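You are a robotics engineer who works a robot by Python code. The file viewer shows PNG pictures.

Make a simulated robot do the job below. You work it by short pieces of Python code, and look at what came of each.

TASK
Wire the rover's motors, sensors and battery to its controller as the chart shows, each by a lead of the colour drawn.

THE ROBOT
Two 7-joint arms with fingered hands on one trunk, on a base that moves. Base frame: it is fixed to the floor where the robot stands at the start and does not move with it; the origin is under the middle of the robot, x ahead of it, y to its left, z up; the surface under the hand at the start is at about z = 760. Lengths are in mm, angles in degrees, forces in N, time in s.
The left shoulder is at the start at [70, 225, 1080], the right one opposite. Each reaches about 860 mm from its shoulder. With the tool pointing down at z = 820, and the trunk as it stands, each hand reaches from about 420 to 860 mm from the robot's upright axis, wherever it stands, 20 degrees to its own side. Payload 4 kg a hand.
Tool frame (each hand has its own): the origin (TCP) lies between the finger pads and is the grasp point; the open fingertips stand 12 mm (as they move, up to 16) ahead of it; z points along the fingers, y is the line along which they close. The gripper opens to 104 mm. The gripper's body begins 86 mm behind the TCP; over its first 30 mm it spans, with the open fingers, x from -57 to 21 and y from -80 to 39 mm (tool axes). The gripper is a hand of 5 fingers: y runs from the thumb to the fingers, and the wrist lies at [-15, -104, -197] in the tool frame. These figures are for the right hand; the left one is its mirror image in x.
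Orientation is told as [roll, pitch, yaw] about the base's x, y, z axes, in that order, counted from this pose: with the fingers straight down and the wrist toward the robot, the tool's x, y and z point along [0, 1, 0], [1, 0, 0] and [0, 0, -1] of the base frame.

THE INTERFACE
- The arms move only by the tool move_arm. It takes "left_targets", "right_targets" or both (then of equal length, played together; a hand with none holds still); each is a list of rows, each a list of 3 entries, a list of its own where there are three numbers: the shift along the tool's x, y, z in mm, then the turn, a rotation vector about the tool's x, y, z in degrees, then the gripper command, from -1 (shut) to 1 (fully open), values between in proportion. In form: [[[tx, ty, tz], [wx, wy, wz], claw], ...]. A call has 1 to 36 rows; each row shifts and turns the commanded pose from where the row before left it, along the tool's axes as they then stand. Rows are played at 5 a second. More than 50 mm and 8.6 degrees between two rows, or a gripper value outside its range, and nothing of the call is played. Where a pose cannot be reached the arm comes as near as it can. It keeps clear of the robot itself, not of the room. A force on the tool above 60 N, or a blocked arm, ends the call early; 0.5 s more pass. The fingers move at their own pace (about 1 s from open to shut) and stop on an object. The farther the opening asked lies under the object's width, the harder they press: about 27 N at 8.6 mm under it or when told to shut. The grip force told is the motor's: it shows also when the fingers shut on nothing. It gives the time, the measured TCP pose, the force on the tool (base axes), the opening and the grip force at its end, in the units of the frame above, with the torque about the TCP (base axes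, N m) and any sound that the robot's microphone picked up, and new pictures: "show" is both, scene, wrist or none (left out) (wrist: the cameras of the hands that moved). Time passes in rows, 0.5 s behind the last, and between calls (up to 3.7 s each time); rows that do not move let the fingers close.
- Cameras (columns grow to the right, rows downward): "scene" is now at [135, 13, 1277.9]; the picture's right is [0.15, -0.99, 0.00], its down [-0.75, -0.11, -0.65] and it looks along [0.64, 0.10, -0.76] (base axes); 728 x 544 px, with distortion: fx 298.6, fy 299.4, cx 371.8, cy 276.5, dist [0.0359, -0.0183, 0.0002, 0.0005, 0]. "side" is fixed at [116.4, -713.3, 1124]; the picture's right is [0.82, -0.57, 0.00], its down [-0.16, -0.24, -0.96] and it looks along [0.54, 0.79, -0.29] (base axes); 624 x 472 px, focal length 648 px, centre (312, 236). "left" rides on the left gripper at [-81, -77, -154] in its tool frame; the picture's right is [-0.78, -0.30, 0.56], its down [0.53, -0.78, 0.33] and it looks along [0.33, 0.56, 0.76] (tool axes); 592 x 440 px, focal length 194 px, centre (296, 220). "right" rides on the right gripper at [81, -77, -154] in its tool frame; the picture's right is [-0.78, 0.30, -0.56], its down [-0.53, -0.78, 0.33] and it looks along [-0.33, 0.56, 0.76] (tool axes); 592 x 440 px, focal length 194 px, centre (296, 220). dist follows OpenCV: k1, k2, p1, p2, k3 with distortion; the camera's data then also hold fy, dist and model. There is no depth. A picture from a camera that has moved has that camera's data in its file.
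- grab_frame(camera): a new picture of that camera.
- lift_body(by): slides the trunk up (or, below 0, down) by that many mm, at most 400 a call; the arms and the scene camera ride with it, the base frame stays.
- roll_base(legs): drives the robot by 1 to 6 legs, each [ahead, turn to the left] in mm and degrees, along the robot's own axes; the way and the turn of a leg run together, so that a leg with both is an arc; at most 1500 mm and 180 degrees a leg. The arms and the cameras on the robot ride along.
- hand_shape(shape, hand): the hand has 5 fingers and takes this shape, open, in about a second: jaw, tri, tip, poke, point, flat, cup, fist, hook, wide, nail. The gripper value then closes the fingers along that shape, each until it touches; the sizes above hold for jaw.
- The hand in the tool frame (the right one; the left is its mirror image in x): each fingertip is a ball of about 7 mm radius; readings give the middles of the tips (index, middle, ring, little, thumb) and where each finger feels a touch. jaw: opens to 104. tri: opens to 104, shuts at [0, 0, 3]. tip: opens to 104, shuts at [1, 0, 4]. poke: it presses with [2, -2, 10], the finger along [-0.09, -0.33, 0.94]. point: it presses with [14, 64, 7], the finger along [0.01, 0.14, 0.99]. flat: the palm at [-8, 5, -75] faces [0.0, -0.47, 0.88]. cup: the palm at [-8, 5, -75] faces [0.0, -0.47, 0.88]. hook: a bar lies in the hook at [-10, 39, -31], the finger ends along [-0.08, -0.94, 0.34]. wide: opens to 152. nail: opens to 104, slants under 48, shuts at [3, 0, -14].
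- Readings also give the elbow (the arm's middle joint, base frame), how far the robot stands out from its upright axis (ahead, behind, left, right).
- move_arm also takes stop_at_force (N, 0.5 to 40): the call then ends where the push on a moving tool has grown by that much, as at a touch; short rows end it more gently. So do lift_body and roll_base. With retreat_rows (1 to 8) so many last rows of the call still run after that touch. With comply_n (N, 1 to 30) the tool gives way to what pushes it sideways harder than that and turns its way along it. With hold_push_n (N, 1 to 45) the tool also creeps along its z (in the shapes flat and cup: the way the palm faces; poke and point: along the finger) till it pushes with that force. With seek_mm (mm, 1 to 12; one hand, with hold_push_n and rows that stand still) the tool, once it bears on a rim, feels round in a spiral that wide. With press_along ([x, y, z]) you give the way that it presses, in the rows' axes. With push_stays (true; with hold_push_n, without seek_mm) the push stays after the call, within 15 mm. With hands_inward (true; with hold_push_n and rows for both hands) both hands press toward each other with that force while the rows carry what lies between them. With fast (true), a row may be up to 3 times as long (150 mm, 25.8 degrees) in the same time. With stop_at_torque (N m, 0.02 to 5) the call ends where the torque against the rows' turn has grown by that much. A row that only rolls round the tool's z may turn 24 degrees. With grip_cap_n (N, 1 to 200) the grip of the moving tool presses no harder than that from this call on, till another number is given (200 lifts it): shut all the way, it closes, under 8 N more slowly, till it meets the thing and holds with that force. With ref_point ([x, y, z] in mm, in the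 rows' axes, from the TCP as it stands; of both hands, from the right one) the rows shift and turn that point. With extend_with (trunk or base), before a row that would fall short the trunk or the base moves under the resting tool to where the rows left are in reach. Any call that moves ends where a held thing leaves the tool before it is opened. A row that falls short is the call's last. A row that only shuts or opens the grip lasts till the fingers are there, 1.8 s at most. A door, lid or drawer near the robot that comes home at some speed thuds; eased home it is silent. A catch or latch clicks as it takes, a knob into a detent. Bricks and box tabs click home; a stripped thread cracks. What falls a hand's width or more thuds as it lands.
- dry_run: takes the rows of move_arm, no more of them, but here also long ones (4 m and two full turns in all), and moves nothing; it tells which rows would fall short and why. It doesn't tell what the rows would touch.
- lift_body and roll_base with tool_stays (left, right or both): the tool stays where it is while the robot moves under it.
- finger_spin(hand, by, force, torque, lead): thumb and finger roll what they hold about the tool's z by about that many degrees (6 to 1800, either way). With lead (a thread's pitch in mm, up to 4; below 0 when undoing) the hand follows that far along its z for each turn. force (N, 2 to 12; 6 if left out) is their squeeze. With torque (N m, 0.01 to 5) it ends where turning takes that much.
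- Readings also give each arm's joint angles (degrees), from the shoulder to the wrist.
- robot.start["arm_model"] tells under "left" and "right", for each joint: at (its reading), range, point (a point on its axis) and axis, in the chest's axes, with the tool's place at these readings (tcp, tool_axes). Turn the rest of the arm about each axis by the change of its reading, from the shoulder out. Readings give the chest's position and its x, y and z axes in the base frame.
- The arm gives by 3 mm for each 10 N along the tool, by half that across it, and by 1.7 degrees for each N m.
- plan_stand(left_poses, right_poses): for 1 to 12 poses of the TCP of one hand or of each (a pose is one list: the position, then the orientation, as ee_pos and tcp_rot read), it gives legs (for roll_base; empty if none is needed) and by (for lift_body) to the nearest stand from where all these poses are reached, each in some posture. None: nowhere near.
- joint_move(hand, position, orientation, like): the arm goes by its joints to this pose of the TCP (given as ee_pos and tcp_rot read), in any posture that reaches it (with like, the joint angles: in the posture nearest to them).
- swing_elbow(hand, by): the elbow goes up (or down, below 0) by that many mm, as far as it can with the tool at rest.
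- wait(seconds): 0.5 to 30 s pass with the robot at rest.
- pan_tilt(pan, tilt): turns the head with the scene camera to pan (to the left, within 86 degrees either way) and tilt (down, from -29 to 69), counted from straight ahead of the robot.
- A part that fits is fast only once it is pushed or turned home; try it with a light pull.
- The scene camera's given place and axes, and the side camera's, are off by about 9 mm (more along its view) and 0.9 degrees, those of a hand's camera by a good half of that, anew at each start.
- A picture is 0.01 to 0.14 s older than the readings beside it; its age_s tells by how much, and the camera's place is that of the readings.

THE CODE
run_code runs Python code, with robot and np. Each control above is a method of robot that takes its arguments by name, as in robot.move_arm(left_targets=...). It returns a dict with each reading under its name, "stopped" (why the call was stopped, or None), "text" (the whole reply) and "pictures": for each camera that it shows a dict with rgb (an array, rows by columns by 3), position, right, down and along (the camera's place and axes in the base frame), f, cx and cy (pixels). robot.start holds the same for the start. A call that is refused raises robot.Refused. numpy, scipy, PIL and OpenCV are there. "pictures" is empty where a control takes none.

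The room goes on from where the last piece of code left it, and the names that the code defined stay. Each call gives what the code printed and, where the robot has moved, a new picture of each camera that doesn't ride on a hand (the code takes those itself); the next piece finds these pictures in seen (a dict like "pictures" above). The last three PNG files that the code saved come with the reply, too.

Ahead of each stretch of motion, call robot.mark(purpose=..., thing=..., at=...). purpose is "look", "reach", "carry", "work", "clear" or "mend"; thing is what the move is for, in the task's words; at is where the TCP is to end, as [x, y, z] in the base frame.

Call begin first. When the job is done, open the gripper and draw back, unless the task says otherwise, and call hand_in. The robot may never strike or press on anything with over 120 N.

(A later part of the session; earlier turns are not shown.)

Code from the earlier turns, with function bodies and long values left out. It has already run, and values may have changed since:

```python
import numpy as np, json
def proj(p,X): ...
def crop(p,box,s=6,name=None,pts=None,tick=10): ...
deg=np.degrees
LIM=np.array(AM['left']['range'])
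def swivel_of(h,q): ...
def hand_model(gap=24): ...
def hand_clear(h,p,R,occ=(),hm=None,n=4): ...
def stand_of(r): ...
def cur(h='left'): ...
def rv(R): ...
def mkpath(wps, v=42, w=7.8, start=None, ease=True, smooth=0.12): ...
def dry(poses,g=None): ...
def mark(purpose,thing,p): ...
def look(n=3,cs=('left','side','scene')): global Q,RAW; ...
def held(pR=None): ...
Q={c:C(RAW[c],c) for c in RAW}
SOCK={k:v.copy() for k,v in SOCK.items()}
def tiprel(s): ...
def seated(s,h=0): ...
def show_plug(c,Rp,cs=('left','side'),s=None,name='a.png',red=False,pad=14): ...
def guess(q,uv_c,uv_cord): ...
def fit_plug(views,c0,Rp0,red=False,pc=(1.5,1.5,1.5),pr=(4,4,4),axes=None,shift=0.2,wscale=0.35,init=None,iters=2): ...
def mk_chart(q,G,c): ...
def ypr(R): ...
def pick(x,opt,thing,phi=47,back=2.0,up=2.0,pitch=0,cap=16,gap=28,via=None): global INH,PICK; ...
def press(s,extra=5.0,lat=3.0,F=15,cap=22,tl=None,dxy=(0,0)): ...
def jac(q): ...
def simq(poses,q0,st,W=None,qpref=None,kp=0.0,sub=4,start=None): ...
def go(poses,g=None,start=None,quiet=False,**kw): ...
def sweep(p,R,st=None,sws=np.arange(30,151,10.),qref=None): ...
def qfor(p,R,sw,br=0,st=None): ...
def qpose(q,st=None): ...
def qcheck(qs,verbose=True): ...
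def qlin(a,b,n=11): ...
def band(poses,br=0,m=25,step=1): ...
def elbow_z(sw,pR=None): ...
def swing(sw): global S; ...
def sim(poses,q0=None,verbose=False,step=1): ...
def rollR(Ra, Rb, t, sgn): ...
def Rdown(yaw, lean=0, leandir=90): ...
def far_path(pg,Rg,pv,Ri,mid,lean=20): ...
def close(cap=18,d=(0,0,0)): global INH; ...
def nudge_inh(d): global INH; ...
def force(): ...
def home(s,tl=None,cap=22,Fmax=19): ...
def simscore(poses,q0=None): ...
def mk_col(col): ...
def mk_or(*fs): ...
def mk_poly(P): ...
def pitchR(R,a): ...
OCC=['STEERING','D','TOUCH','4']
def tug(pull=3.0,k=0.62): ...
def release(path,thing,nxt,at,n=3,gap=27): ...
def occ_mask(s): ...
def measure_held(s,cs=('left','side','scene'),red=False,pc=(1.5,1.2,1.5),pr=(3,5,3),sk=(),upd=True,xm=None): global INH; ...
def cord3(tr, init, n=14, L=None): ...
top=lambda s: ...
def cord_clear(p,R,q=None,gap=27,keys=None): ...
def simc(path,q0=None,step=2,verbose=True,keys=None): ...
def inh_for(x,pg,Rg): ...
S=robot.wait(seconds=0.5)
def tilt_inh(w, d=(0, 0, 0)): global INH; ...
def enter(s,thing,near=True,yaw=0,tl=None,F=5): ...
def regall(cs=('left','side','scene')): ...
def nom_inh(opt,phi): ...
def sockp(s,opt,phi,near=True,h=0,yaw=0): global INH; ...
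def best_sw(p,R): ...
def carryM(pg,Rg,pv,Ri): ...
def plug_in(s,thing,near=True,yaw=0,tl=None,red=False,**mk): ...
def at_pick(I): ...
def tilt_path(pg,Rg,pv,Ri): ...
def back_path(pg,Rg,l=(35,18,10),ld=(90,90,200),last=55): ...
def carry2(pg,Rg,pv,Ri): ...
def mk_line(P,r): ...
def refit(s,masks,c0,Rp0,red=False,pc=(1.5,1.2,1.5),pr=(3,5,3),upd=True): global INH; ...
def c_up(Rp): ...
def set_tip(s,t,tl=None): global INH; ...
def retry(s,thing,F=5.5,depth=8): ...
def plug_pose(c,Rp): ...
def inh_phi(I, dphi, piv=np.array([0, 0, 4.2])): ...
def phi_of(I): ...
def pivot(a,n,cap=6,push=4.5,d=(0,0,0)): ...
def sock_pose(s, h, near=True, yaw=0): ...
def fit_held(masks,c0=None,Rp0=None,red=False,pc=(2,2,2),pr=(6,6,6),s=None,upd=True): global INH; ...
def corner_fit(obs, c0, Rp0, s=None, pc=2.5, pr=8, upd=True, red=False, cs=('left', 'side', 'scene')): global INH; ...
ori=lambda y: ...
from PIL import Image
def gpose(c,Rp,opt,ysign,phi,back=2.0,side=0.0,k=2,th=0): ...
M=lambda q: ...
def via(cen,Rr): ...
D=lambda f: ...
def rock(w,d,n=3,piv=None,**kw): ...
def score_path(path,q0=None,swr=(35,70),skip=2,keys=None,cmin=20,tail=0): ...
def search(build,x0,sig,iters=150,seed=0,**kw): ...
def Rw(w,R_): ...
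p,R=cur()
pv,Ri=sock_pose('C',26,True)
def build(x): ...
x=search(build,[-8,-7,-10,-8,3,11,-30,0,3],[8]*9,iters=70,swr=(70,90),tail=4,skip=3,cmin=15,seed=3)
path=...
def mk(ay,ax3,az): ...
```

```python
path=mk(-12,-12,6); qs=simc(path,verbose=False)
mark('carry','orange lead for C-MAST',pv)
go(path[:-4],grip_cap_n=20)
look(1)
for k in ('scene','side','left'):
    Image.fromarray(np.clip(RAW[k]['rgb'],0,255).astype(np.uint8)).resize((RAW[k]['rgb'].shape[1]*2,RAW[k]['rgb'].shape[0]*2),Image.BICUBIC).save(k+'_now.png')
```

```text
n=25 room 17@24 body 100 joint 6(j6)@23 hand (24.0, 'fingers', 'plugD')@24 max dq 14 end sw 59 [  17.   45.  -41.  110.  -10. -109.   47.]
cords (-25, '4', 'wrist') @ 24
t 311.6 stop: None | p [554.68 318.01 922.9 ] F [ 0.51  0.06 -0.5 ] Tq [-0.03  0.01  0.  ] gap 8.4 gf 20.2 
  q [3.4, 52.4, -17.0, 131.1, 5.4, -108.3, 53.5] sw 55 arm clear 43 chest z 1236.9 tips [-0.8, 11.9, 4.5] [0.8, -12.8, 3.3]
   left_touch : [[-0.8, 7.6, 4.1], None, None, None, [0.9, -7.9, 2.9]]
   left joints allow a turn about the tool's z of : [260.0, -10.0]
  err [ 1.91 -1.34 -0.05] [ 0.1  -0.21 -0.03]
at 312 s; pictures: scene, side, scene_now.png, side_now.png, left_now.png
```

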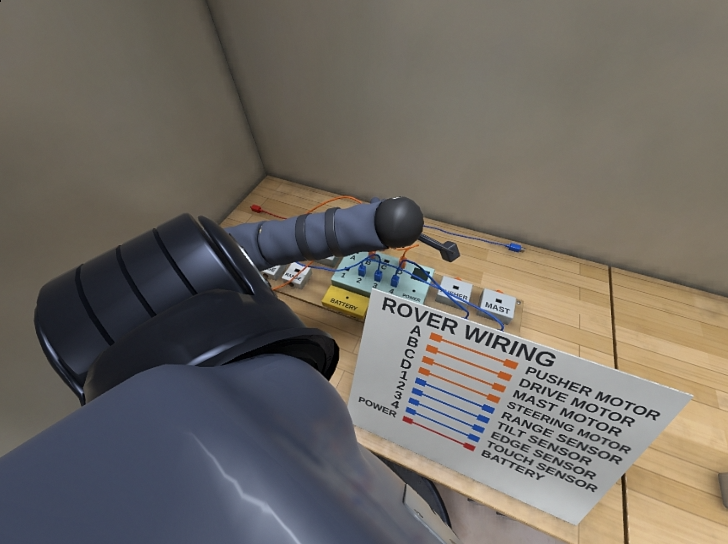

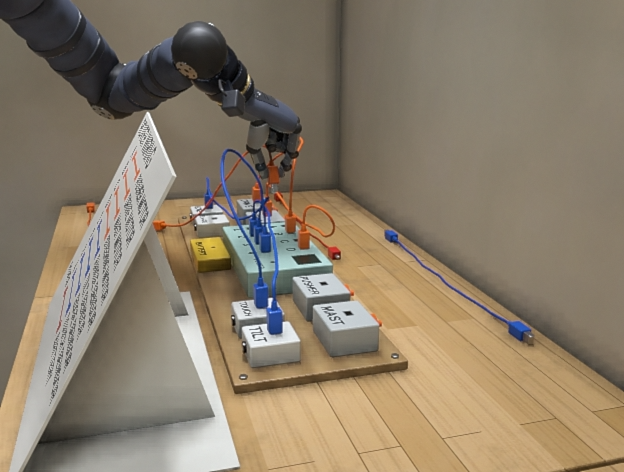

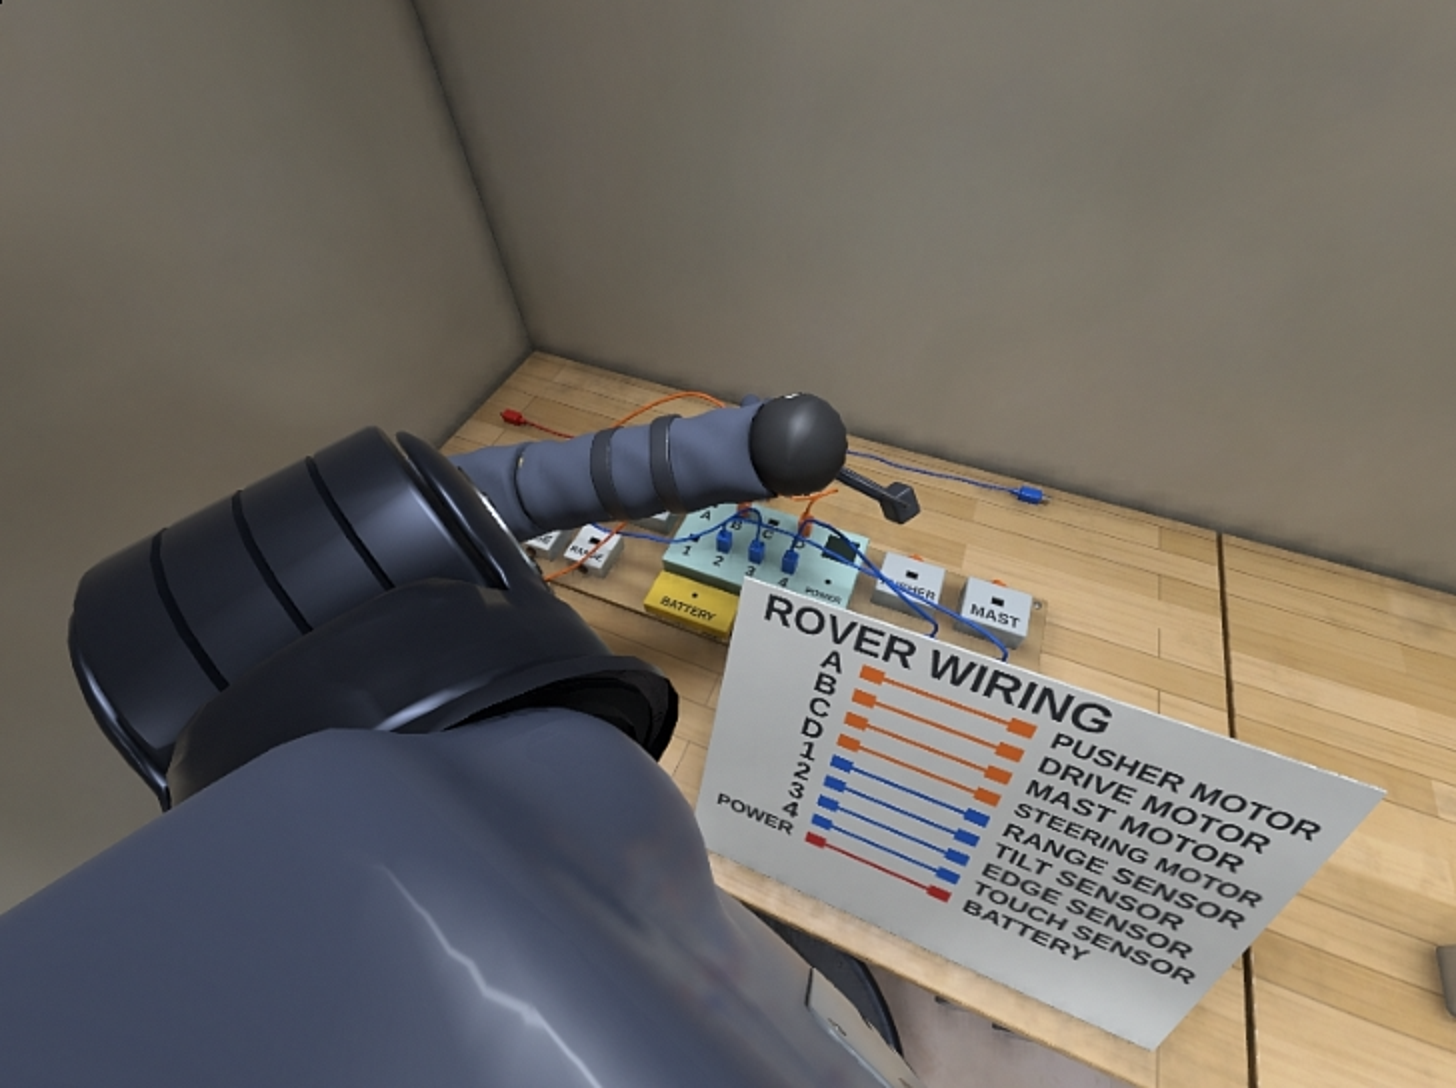

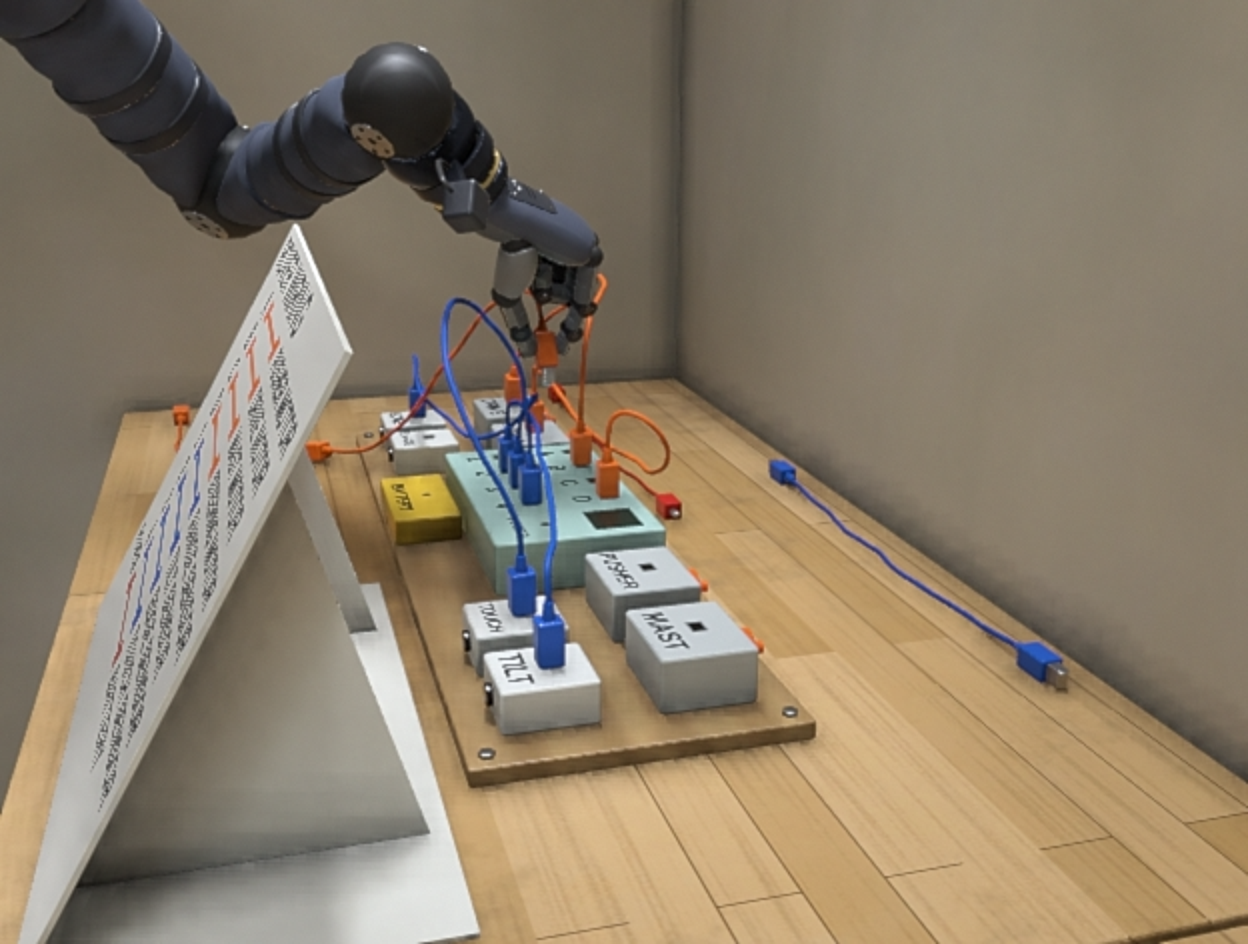

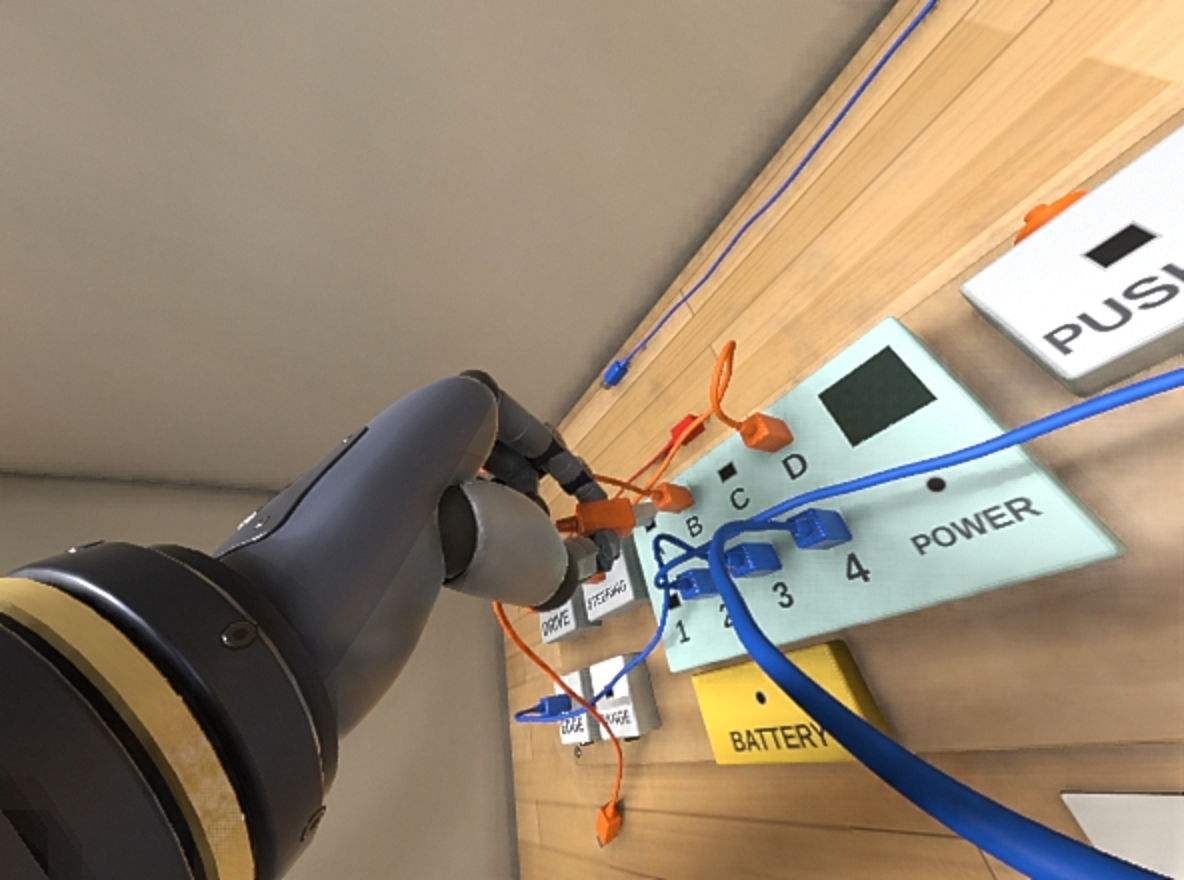

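```python
swing(78)
rest=mkpath([(pv+[-4,-6,42],Rw((-13,0,0),Ri)),(pv+[0,0,10],Rw((-1,0,0),Ri)),(pv,Ri)],v=18,w=5); qs=simc(rest,verbose=False)
go(rest)
look(4); measure_held('C',cs=('left','side'))
Image.fromarray(np.clip(RAW['left']['rgb'],0,255).astype(np.uint8)).resize((1184,880),Image.BICUBIC).save('b.png')
```

```text
swing by 93.27887471692088
t 313.4 stop: None | p [554.65 318.11 923.1 ] F [ 0.28  0.1  -0.1 ] Tq [-0.02 -0.01  0.03] gap 8.3 gf 19.8 
  q [23.4, 69.1, -44.9, 131.2, 19.0, -103.9, 74.3] sw 77 arm clear 56 chest z 1236.6 tips [-0.8, 11.9, 4.5] [0.8, -12.8, 3.3]
   left_touch : [[-0.1, 7.9, 4.0], None, None, None, [1.1, -8.8, 2.3]]
n=7 room 29@6 body 122 joint 5(j6)@5 hand (24.0, 'fingers', 'plugD')@6 max dq 4 end sw 73 [  31.   52.  -60.  110.    2. -110.   60.]
cords (-25, '4', 'wrist') @ 6
t 315.4 stop: None | p [588.24 307.51 854.4 ] F [-0.76  0.06  0.2 ] Tq [-0.03 -0.   -0.01] gap 8.3 gf 19.5 
  q [30.1, 52.0, -58.7, 110.1, 1.5, -110.2, 59.3] sw 72 arm clear 28 chest z 1236.5 tips [-0.8, 11.9, 4.5] [0.8, -12.8, 3.3]
   left_touch : [[-0.2, 7.9, 4.5], None, None, None, [1.2, -7.6, 2.4]]
   left joints allow a turn about the tool's z of : [240.0, -10.0]
  err [-1.06  1.29 -1.28] [0.01 0.11 0.04]
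reg [-0.81  0.09  0.43] [-0.02  0.02  0.04] {'RANGE': (0.0, -0.1), 'BATTERY': (-0.0, 0.1)}
shift [ 0.34 -0.21 -0.09] turn [-1.76  2.54  1.7 ] tip-sock [-1.89  0.28 13.18] in hand [-0.15 -1.73  4.97]
at 316 s; pictures: scene, side, a.png, b.png
```

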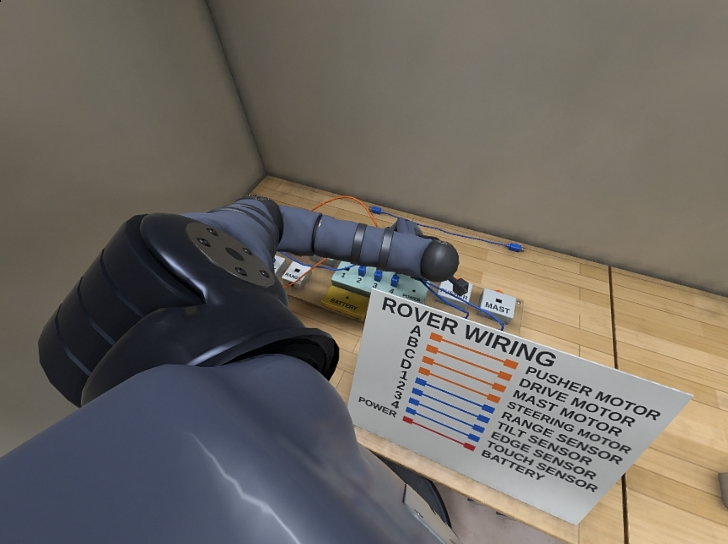

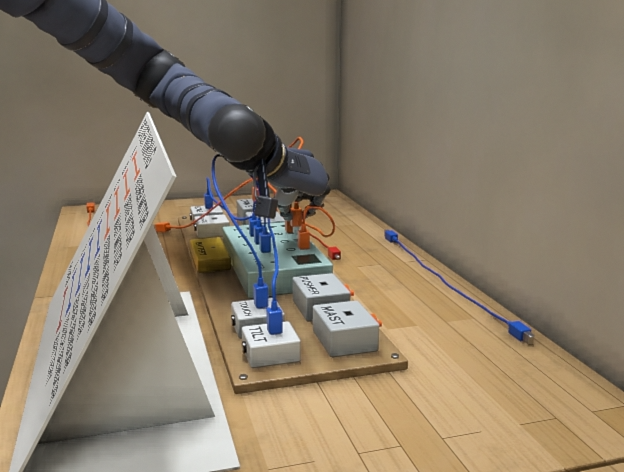

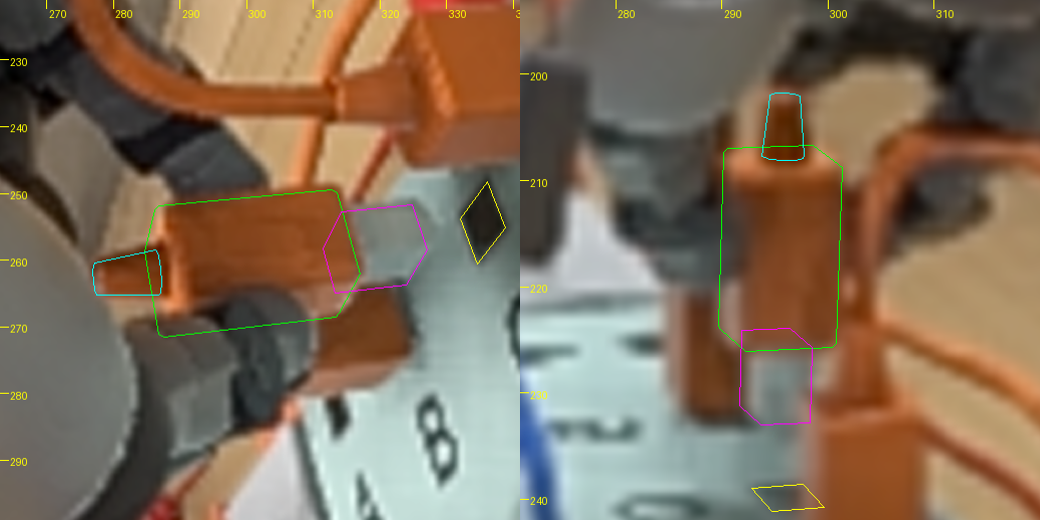

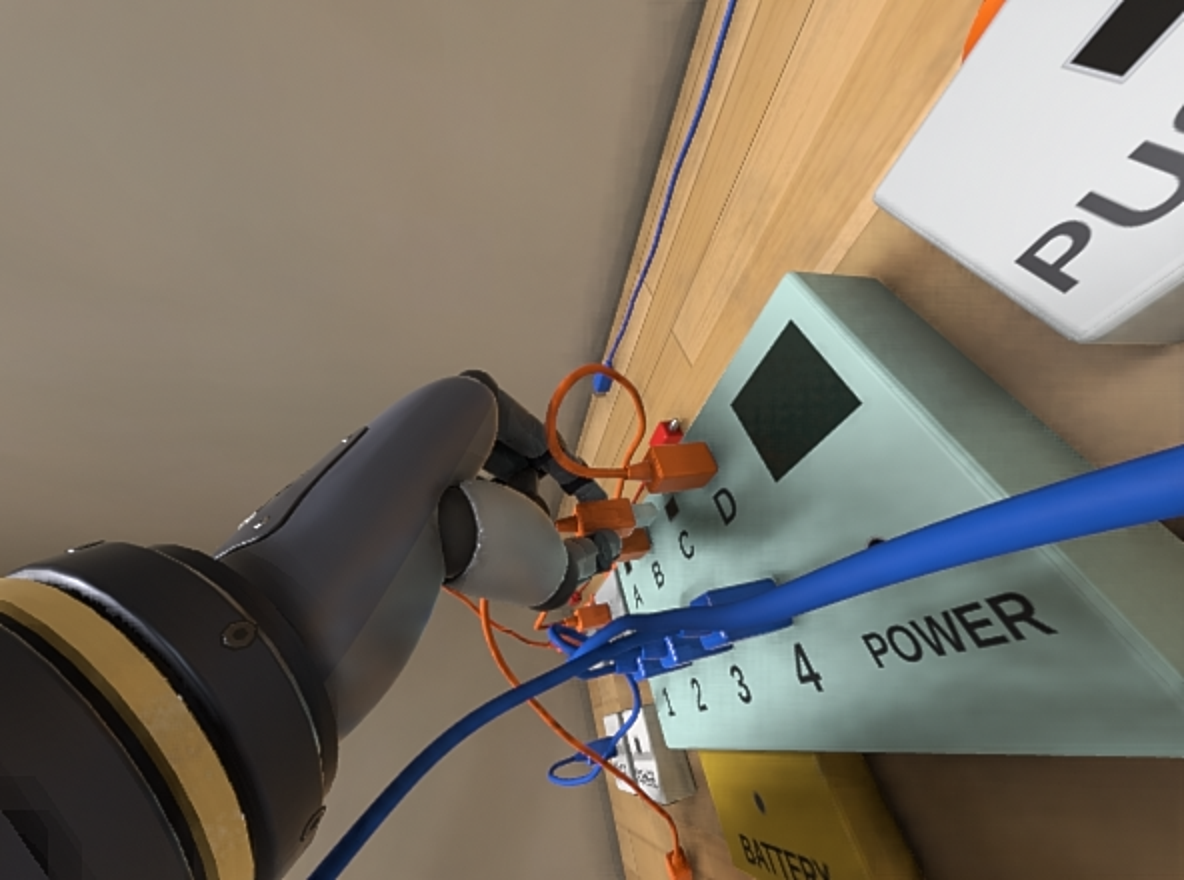

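```python
crop(RAW['left'],(272,238,345,280),16,'a.png',tick=5)
crop(RAW['side'],(280,196,312,244),20,'b.png',tick=5)
```

```text
at 316 s; pictures: a.png, b.png
```

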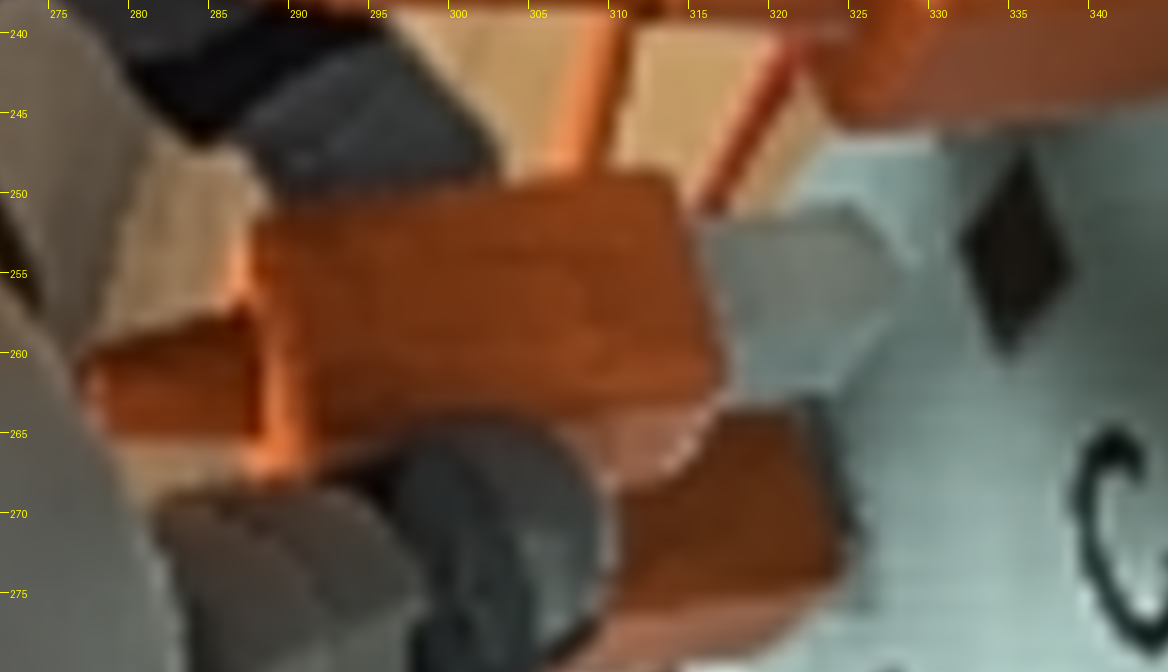

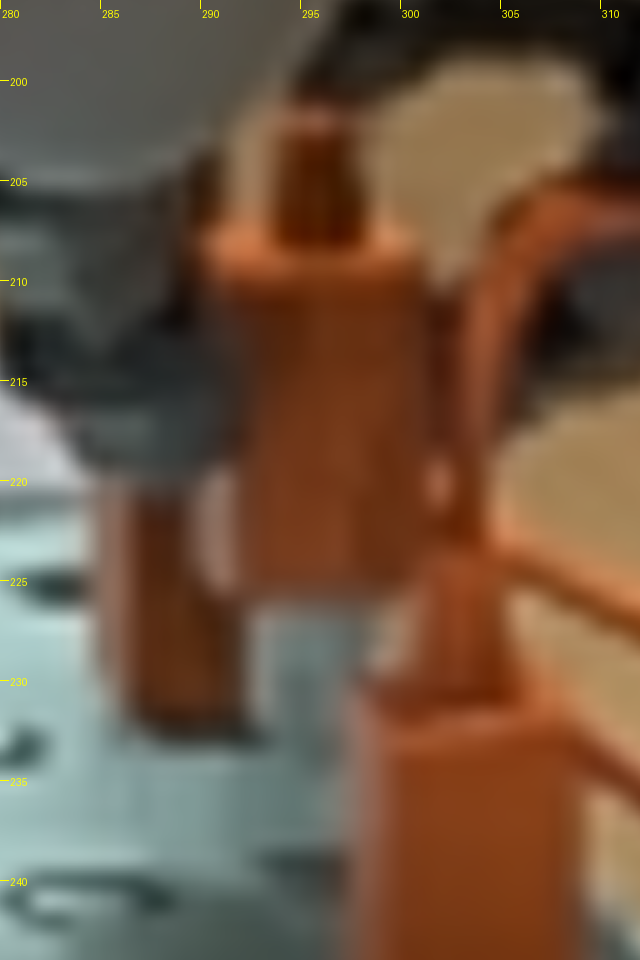

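```python
obs=[('left','top',(287.6,251.3),0.5),('left','top',(290.8,264.5),0.7),('left','bot',(314.2,248.3),0.5),('left','bot',(317.7,261.7),0.5),('left','bot',(313.5,268),0.6),
     ('left','tip',(325.3,250.6),0.5),('left','tip',(328.3,257),0.6),('left','tip',(324.5,262.7),0.8),('left','rt',(278,262.5),0.8),
     ('side','rt',(295.7,202),0.5),('side','rb',(296,207.7),0.5),('side','top',(301.5,208.8),0.5),('side','bot',(291.8,226.2),0.5),('side','bot',(289.7,223.5),0.7)]
c0_,Rp0_=held(); c,Rp=corner_fit(obs,c0_,Rp0_,'C',pc=1.5,pr=4,cs=('left','side'))
ps,Rs=sock_pose('C',0,True); print(ps,deg(rv(Rs@cur()[1].T)),hand_clear('left',ps,Rs,OCC,hand_model(12),3))
```

```text
cost 12.1 axis [-0.02  0.01 -1.  ] wide [ 0.01 -1.   -0.01] in hand [-1.22 -1.74  3.91] phi -41.7 ('tip', array([-1.2 , -0.09, 13.2 ]))
  touches in plug axes [array([-1. ,  9.6, -1.1]), array([-2.3, -6.1, -0.8])]
[588.87 307.97 829.76] [-0.77 -1.06 -0.84] [(7.4, 'fingers', 'plugD'), (7.5, 'tips', 'ctl'), (14.5, 'tips', 'plugD')]
at 316 s; pictures: a.png
```

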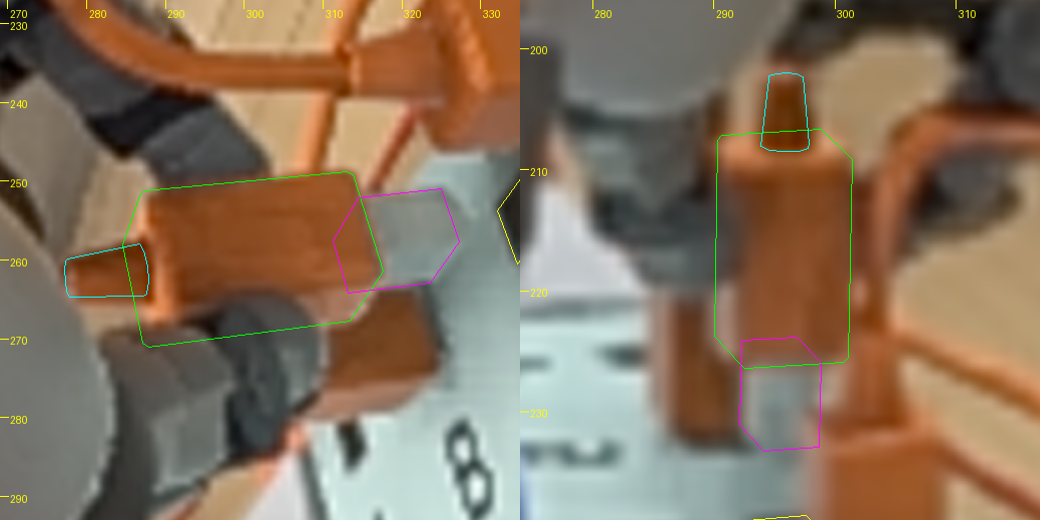

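```python
enter('C','orange lead for C-MAST',True)
look(4); regall(('left','side')); c,Rp=held(); show_plug(c,Rp,s='C')
```

```text
before [-0.4  -0.78  5.05] None
t 318.0 stop: stopped in row 5 (left hand): the force on the tool changed by as much as was asked; the commanded pose now lies on the row's line, as far along as the tool got | p [588.56 307.2  841.5 ] F [ 1.23 -0.22  1.2 ] Tq [ 0.01  0.   -0.01] gap 8.3 gf 20.3 
  q [29.5, 52.3, -60.6, 109.0, 0.5, -107.3, 61.8] sw 74 arm clear 26 chest z 1237.1 tips [-0.8, 11.9, 4.5] [1.6, -13.3, 2.9]
   left_touch : [[-0.3, 8.1, 4.3], None, None, None, [0.6, -7.7, 2.1]]
   left joints allow a turn about the tool's z of : [250.0, -160.0]
   stopped in row 5 (left hand) : the force on the tool changed by as much as was asked; the commanded pose now lies on the row's line, as far along as the tool got
  err [-0.32 -0.63  9.74] [ 0.1  -0.1  -0.09]
tip [-0.34 -0.73  0.25]
at 318 s; pictures: scene, side, a.png
```

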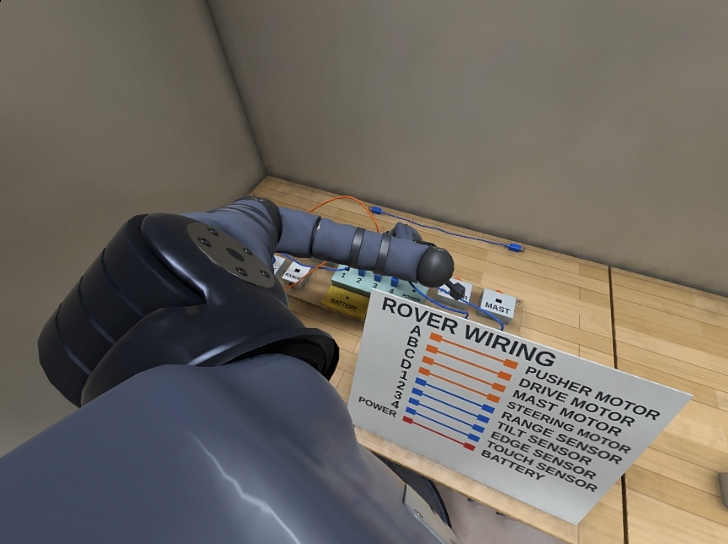

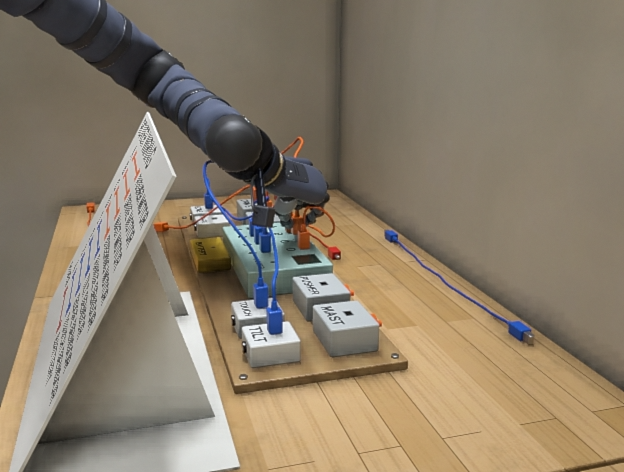

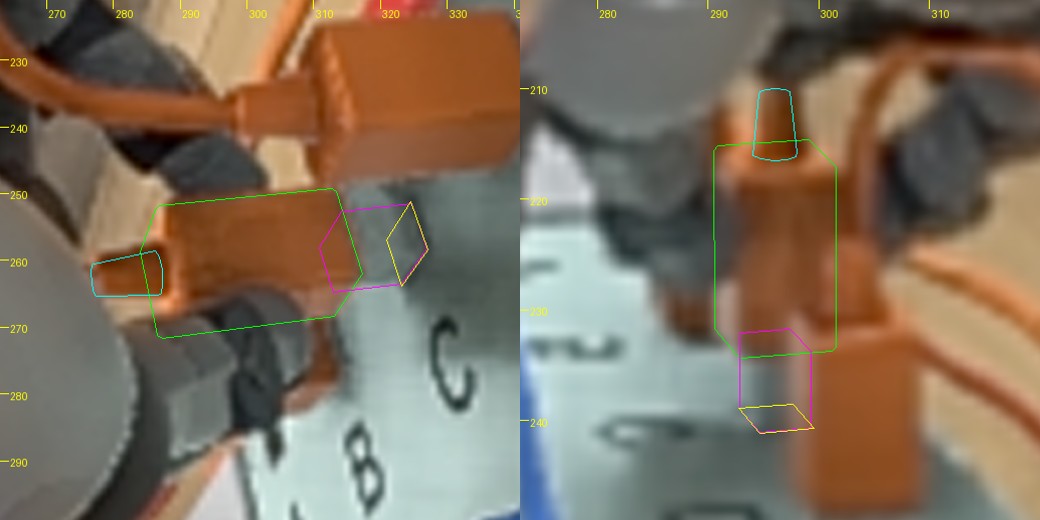

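```python
def cropg(cam,box,s,name,g=1.5,pts=None):
    d=dict(RAW[cam]); d['rgb']=np.clip(np.asarray(d['rgb'],float)*g,0,255); return crop(d,box,s,name,pts=pts,tick=2 if s>20 else 5)
sc=SOCK['C']+np.array([[4,6,0],[4,-6,0],[-4,-6,0],[-4,6,0]])
cropg('left',(305,242,337,272),30,'a.png',1.6,proj(Q['left'],sc)); print(proj(Q['left'],sc))
cropg('side',(286,224,306,246),36,'b.png',1.3,proj(Q['side'],sc))
```

```text
[[320.85 256.92]
 [324.54 251.27]
 [327.04 258.42]
 [323.16 263.87]]
at 318 s; pictures: a.png, b.png
```

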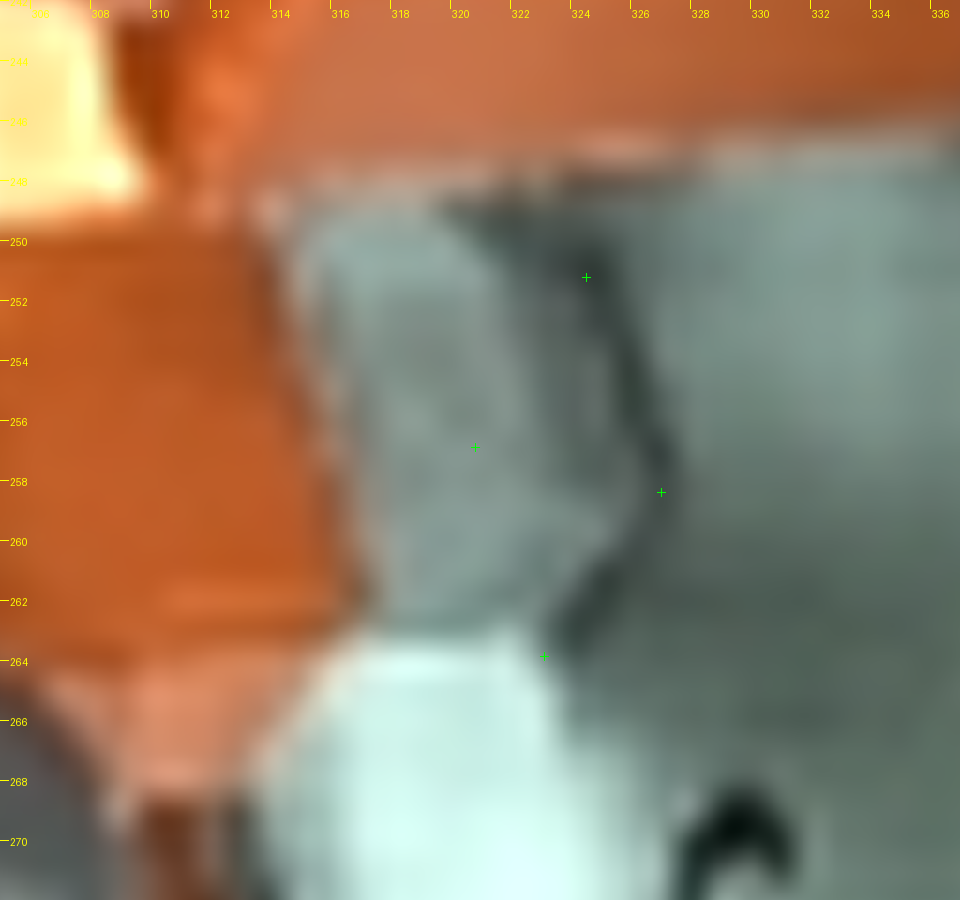

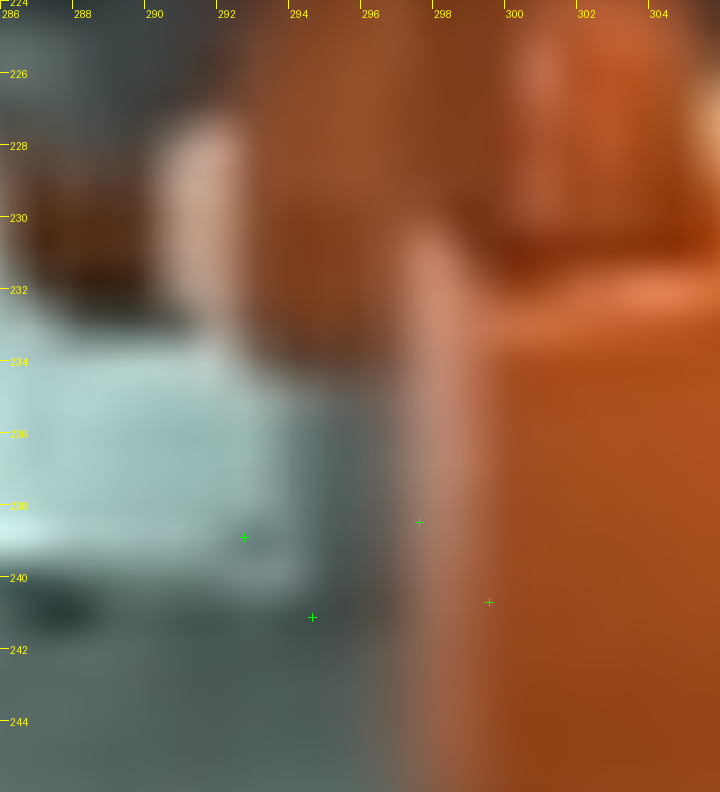

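```python
p,R=cur(); mark('work','orange lead for C-MAST',p-[0,0,11])
go([(p+np.array([0.2,0.6,0])*min(1,(i+1)/2)+[0,0,-8.5*(i+1)/5],R) for i in range(5)],stop_at_force=7); print(tiprel('C'))
look(4); regall(('left','side')); c,Rp=held(); show_plug(c,Rp,s='C')
```

```text
t 319.3 stop: stopped in row 4 (left hand): the force on the tool changed by as much as was asked; the commanded pose now lies on the row's line, as far along as the tool got | p [590.24 308.18 841.5 ] F [-0.44 -1.2   1.9 ] Tq [0.01 0.01 0.01] gap 8.3 gf 19.8 
  q [29.4, 52.3, -60.5, 109.0, 0.2, -107.4, 61.9] sw 74 arm clear 28 chest z 1236.2 tips [-0.8, 11.9, 4.5] [1.6, -13.7, 2.5]
   left_touch : [[0.3, 8.1, 3.8], None, None, None, [0.8, -8.3, 2.8]]
   left joints allow a turn about the tool's z of : [250.0, -160.0]
   stopped in row 4 (left hand) : the force on the tool changed by as much as was asked; the commanded pose now lies on the row's line, as far along as the tool got
  err [1.48 0.38 8.5 ] [-0.2  -0.2  -0.02]
[1.44 0.15 0.24]
at 319 s; pictures: scene, side, a.png
```

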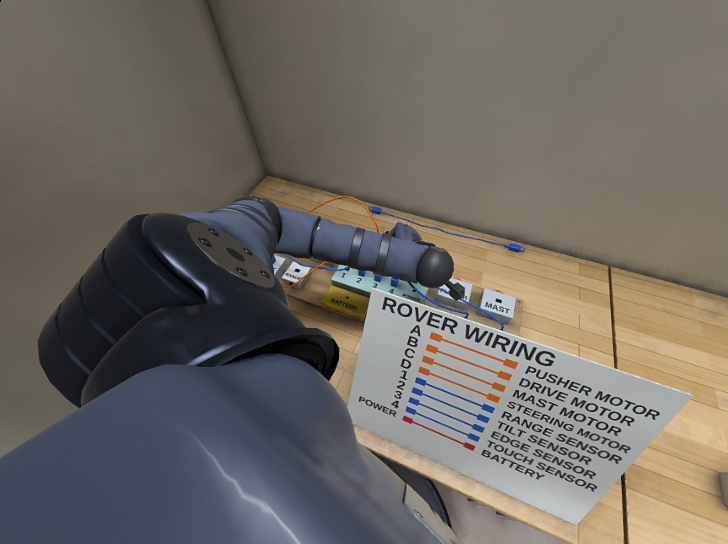

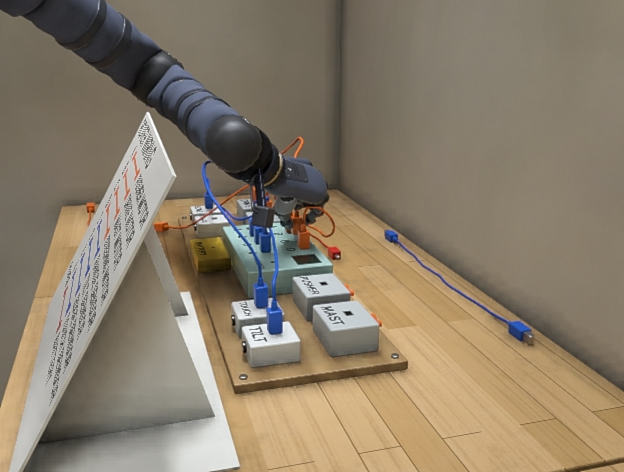

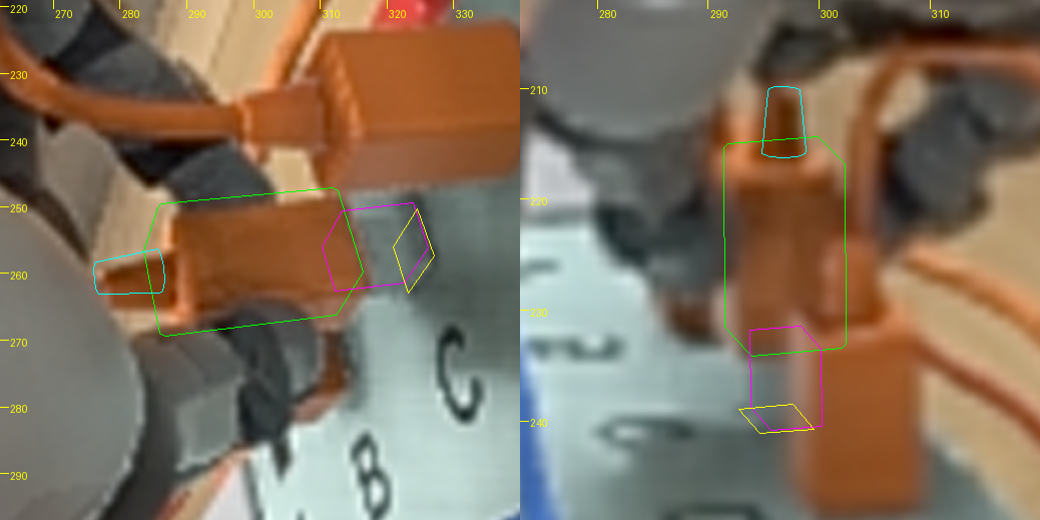

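```python
look(10,('left','side')); regall(('left','side'))
hb=lambda d,z:SOCK['C']+np.array([[7,7.25,0],[7,-7.25,0],[-7,-7.25,0],[-7,7.25,0]])*0.97+[d[0],d[1],z]
pts=np.r_[proj(Q['left'],sc),proj(Q['left'],hb((0,0),12)),proj(Q['left'],hb((0,0),39.8))]; print(pts.round(1))
cropg('left',(282,240,332,274),26,'a.png',1.5,pts)
pts=np.r_[proj(Q['side'],sc),proj(Q['side'],hb((0,0),12)),proj(Q['side'],hb((0,0),39.8)),proj(Q['side'],hb((0,-41.9),0)),proj(Q['side'],hb((0,-41.9),27.8)),proj(Q['side'],hb((0,41.9),0))]
cropg('side',(282,206,312,252),22,'b.png',1.3,pts)
for d in np.eye(3): print(d,proj(Q['left'],SOCK['C']+d)-proj(Q['left'],SOCK['C']),proj(Q['side'],SOCK['C']+d)-proj(Q['side'],SOCK['C']))
```

```text
[[320.9 256. ]
 [324.6 250.3]
 [327.1 257.4]
 [323.2 263. ]
 [309.3 255.2]
 [313.  248.4]
 [316.9 260.8]
 [312.8 267.3]
 [283.4 257.9]
 [285.8 250.9]
 [288.6 264. ]
 [285.9 270.6]]
[1. 0. 0.] [-0.3  -0.88] [ 0.61 -0.05]
[0. 1. 0.] [-0.31  0.47] [-0.16 -0.18]
[0. 0. 1.] [-0.9  0.1] [-0.  -0.6]
at 319 s; pictures: a.png, b.png
```

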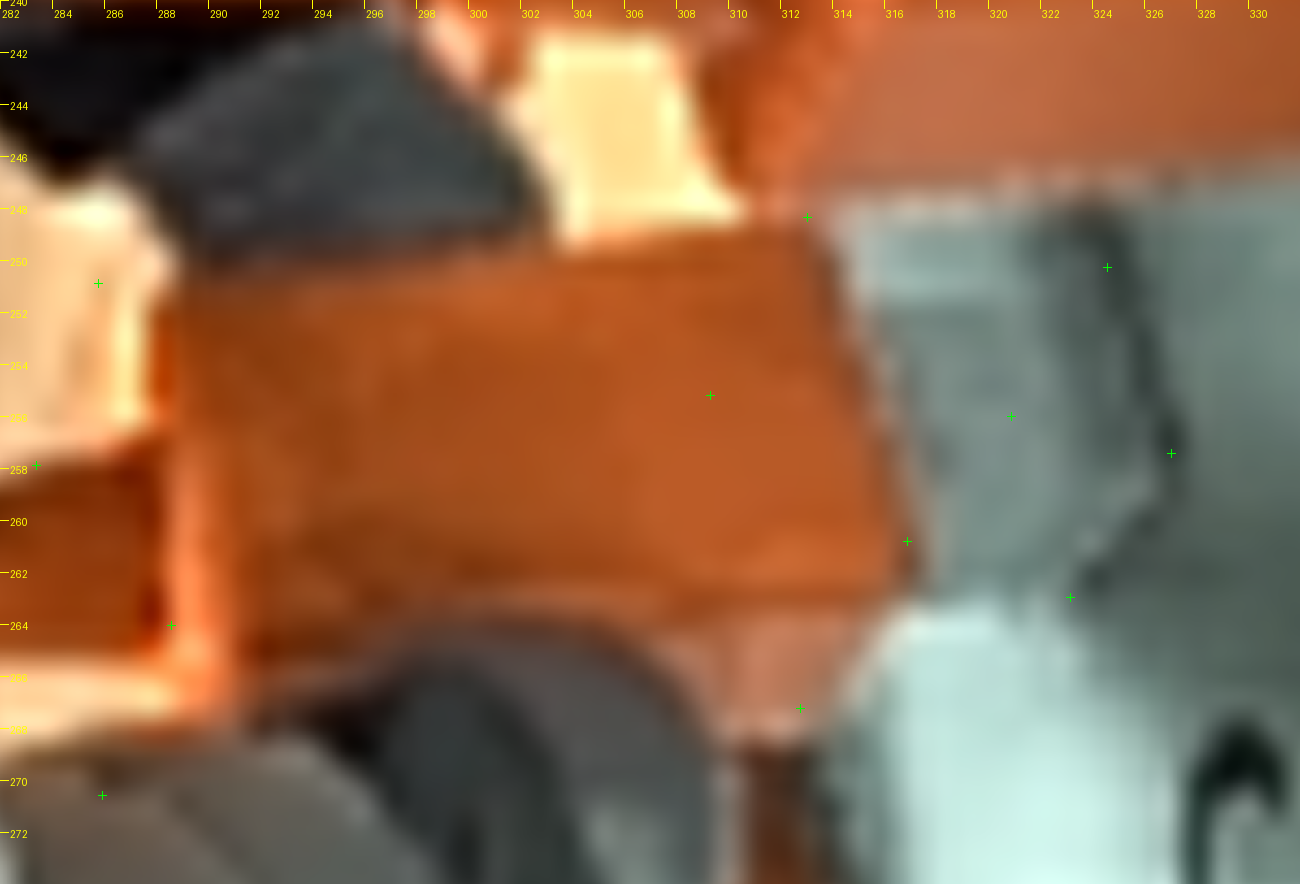

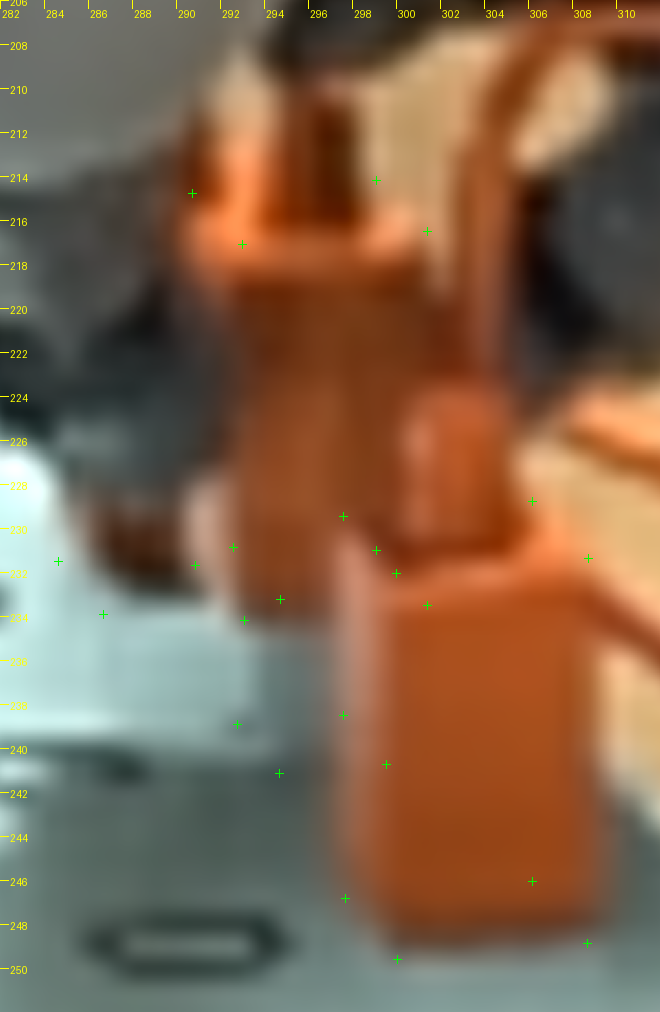

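```python
def nudge(d,depth=9,F=6,lift=1.6):
    p,R=cur(); d=np.r_[d,0.0]
    go([(p+[0,0,lift]+d*0.5,R),(p+[0,0,lift]+d,R)]+[(p+d+[0,0,lift-(depth+lift)*(i+1)/6],R) for i in range(6)],stop_at_force=F)
nudge((0.9,1.7)); print(tiprel('C'))
look(6,('left','side')); regall(('left','side'))
pts=np.r_[proj(Q['left'],sc),proj(Q['left'],hb((0,0),12))]
cropg('left',(282,240,332,274),24,'a.png',1.5,pts); print(pts.round(1))
```

```text
t 321.4 stop: stopped in row 8 (left hand): the force on the tool changed by as much as was asked; the commanded pose now lies on the row's line, as far along as the tool got | p [590.58 309.35 839.1 ] F [-1.17 -1.23  2.5 ] Tq [-0.05  0.07  0.04] gap 8.3 gf 20.3 
  q [29.0, 52.3, -60.4, 108.6, 0.2, -106.8, 62.0] sw 74 arm clear 28 chest z 1236.3 tips [-1.3, 11.1, 3.2] [1.6, -13.7, 2.5]
   left_touch : [[-0.6, 8.5, 3.9], None, None, None, [0.8, -8.1, 2.9]]
   left joints allow a turn about the tool's z of : [240.0, -160.0]
   stopped in row 8 (left hand) : the force on the tool changed by as much as was asked; the commanded pose now lies on the row's line, as far along as the tool got
  err [-0.55 -0.53  6.6 ] [0.1  0.1  0.21]
[ 1.73  1.37 -2.16]
[[319.  256.7]
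 [322.6 251. ]
 [325.1 258.2]
 [321.2 263.7]
 [307.2 255.9]
 [310.9 249.1]
 [314.7 261.7]
 [310.7 268.1]]
at 321 s; pictures: scene, side, a.png
```

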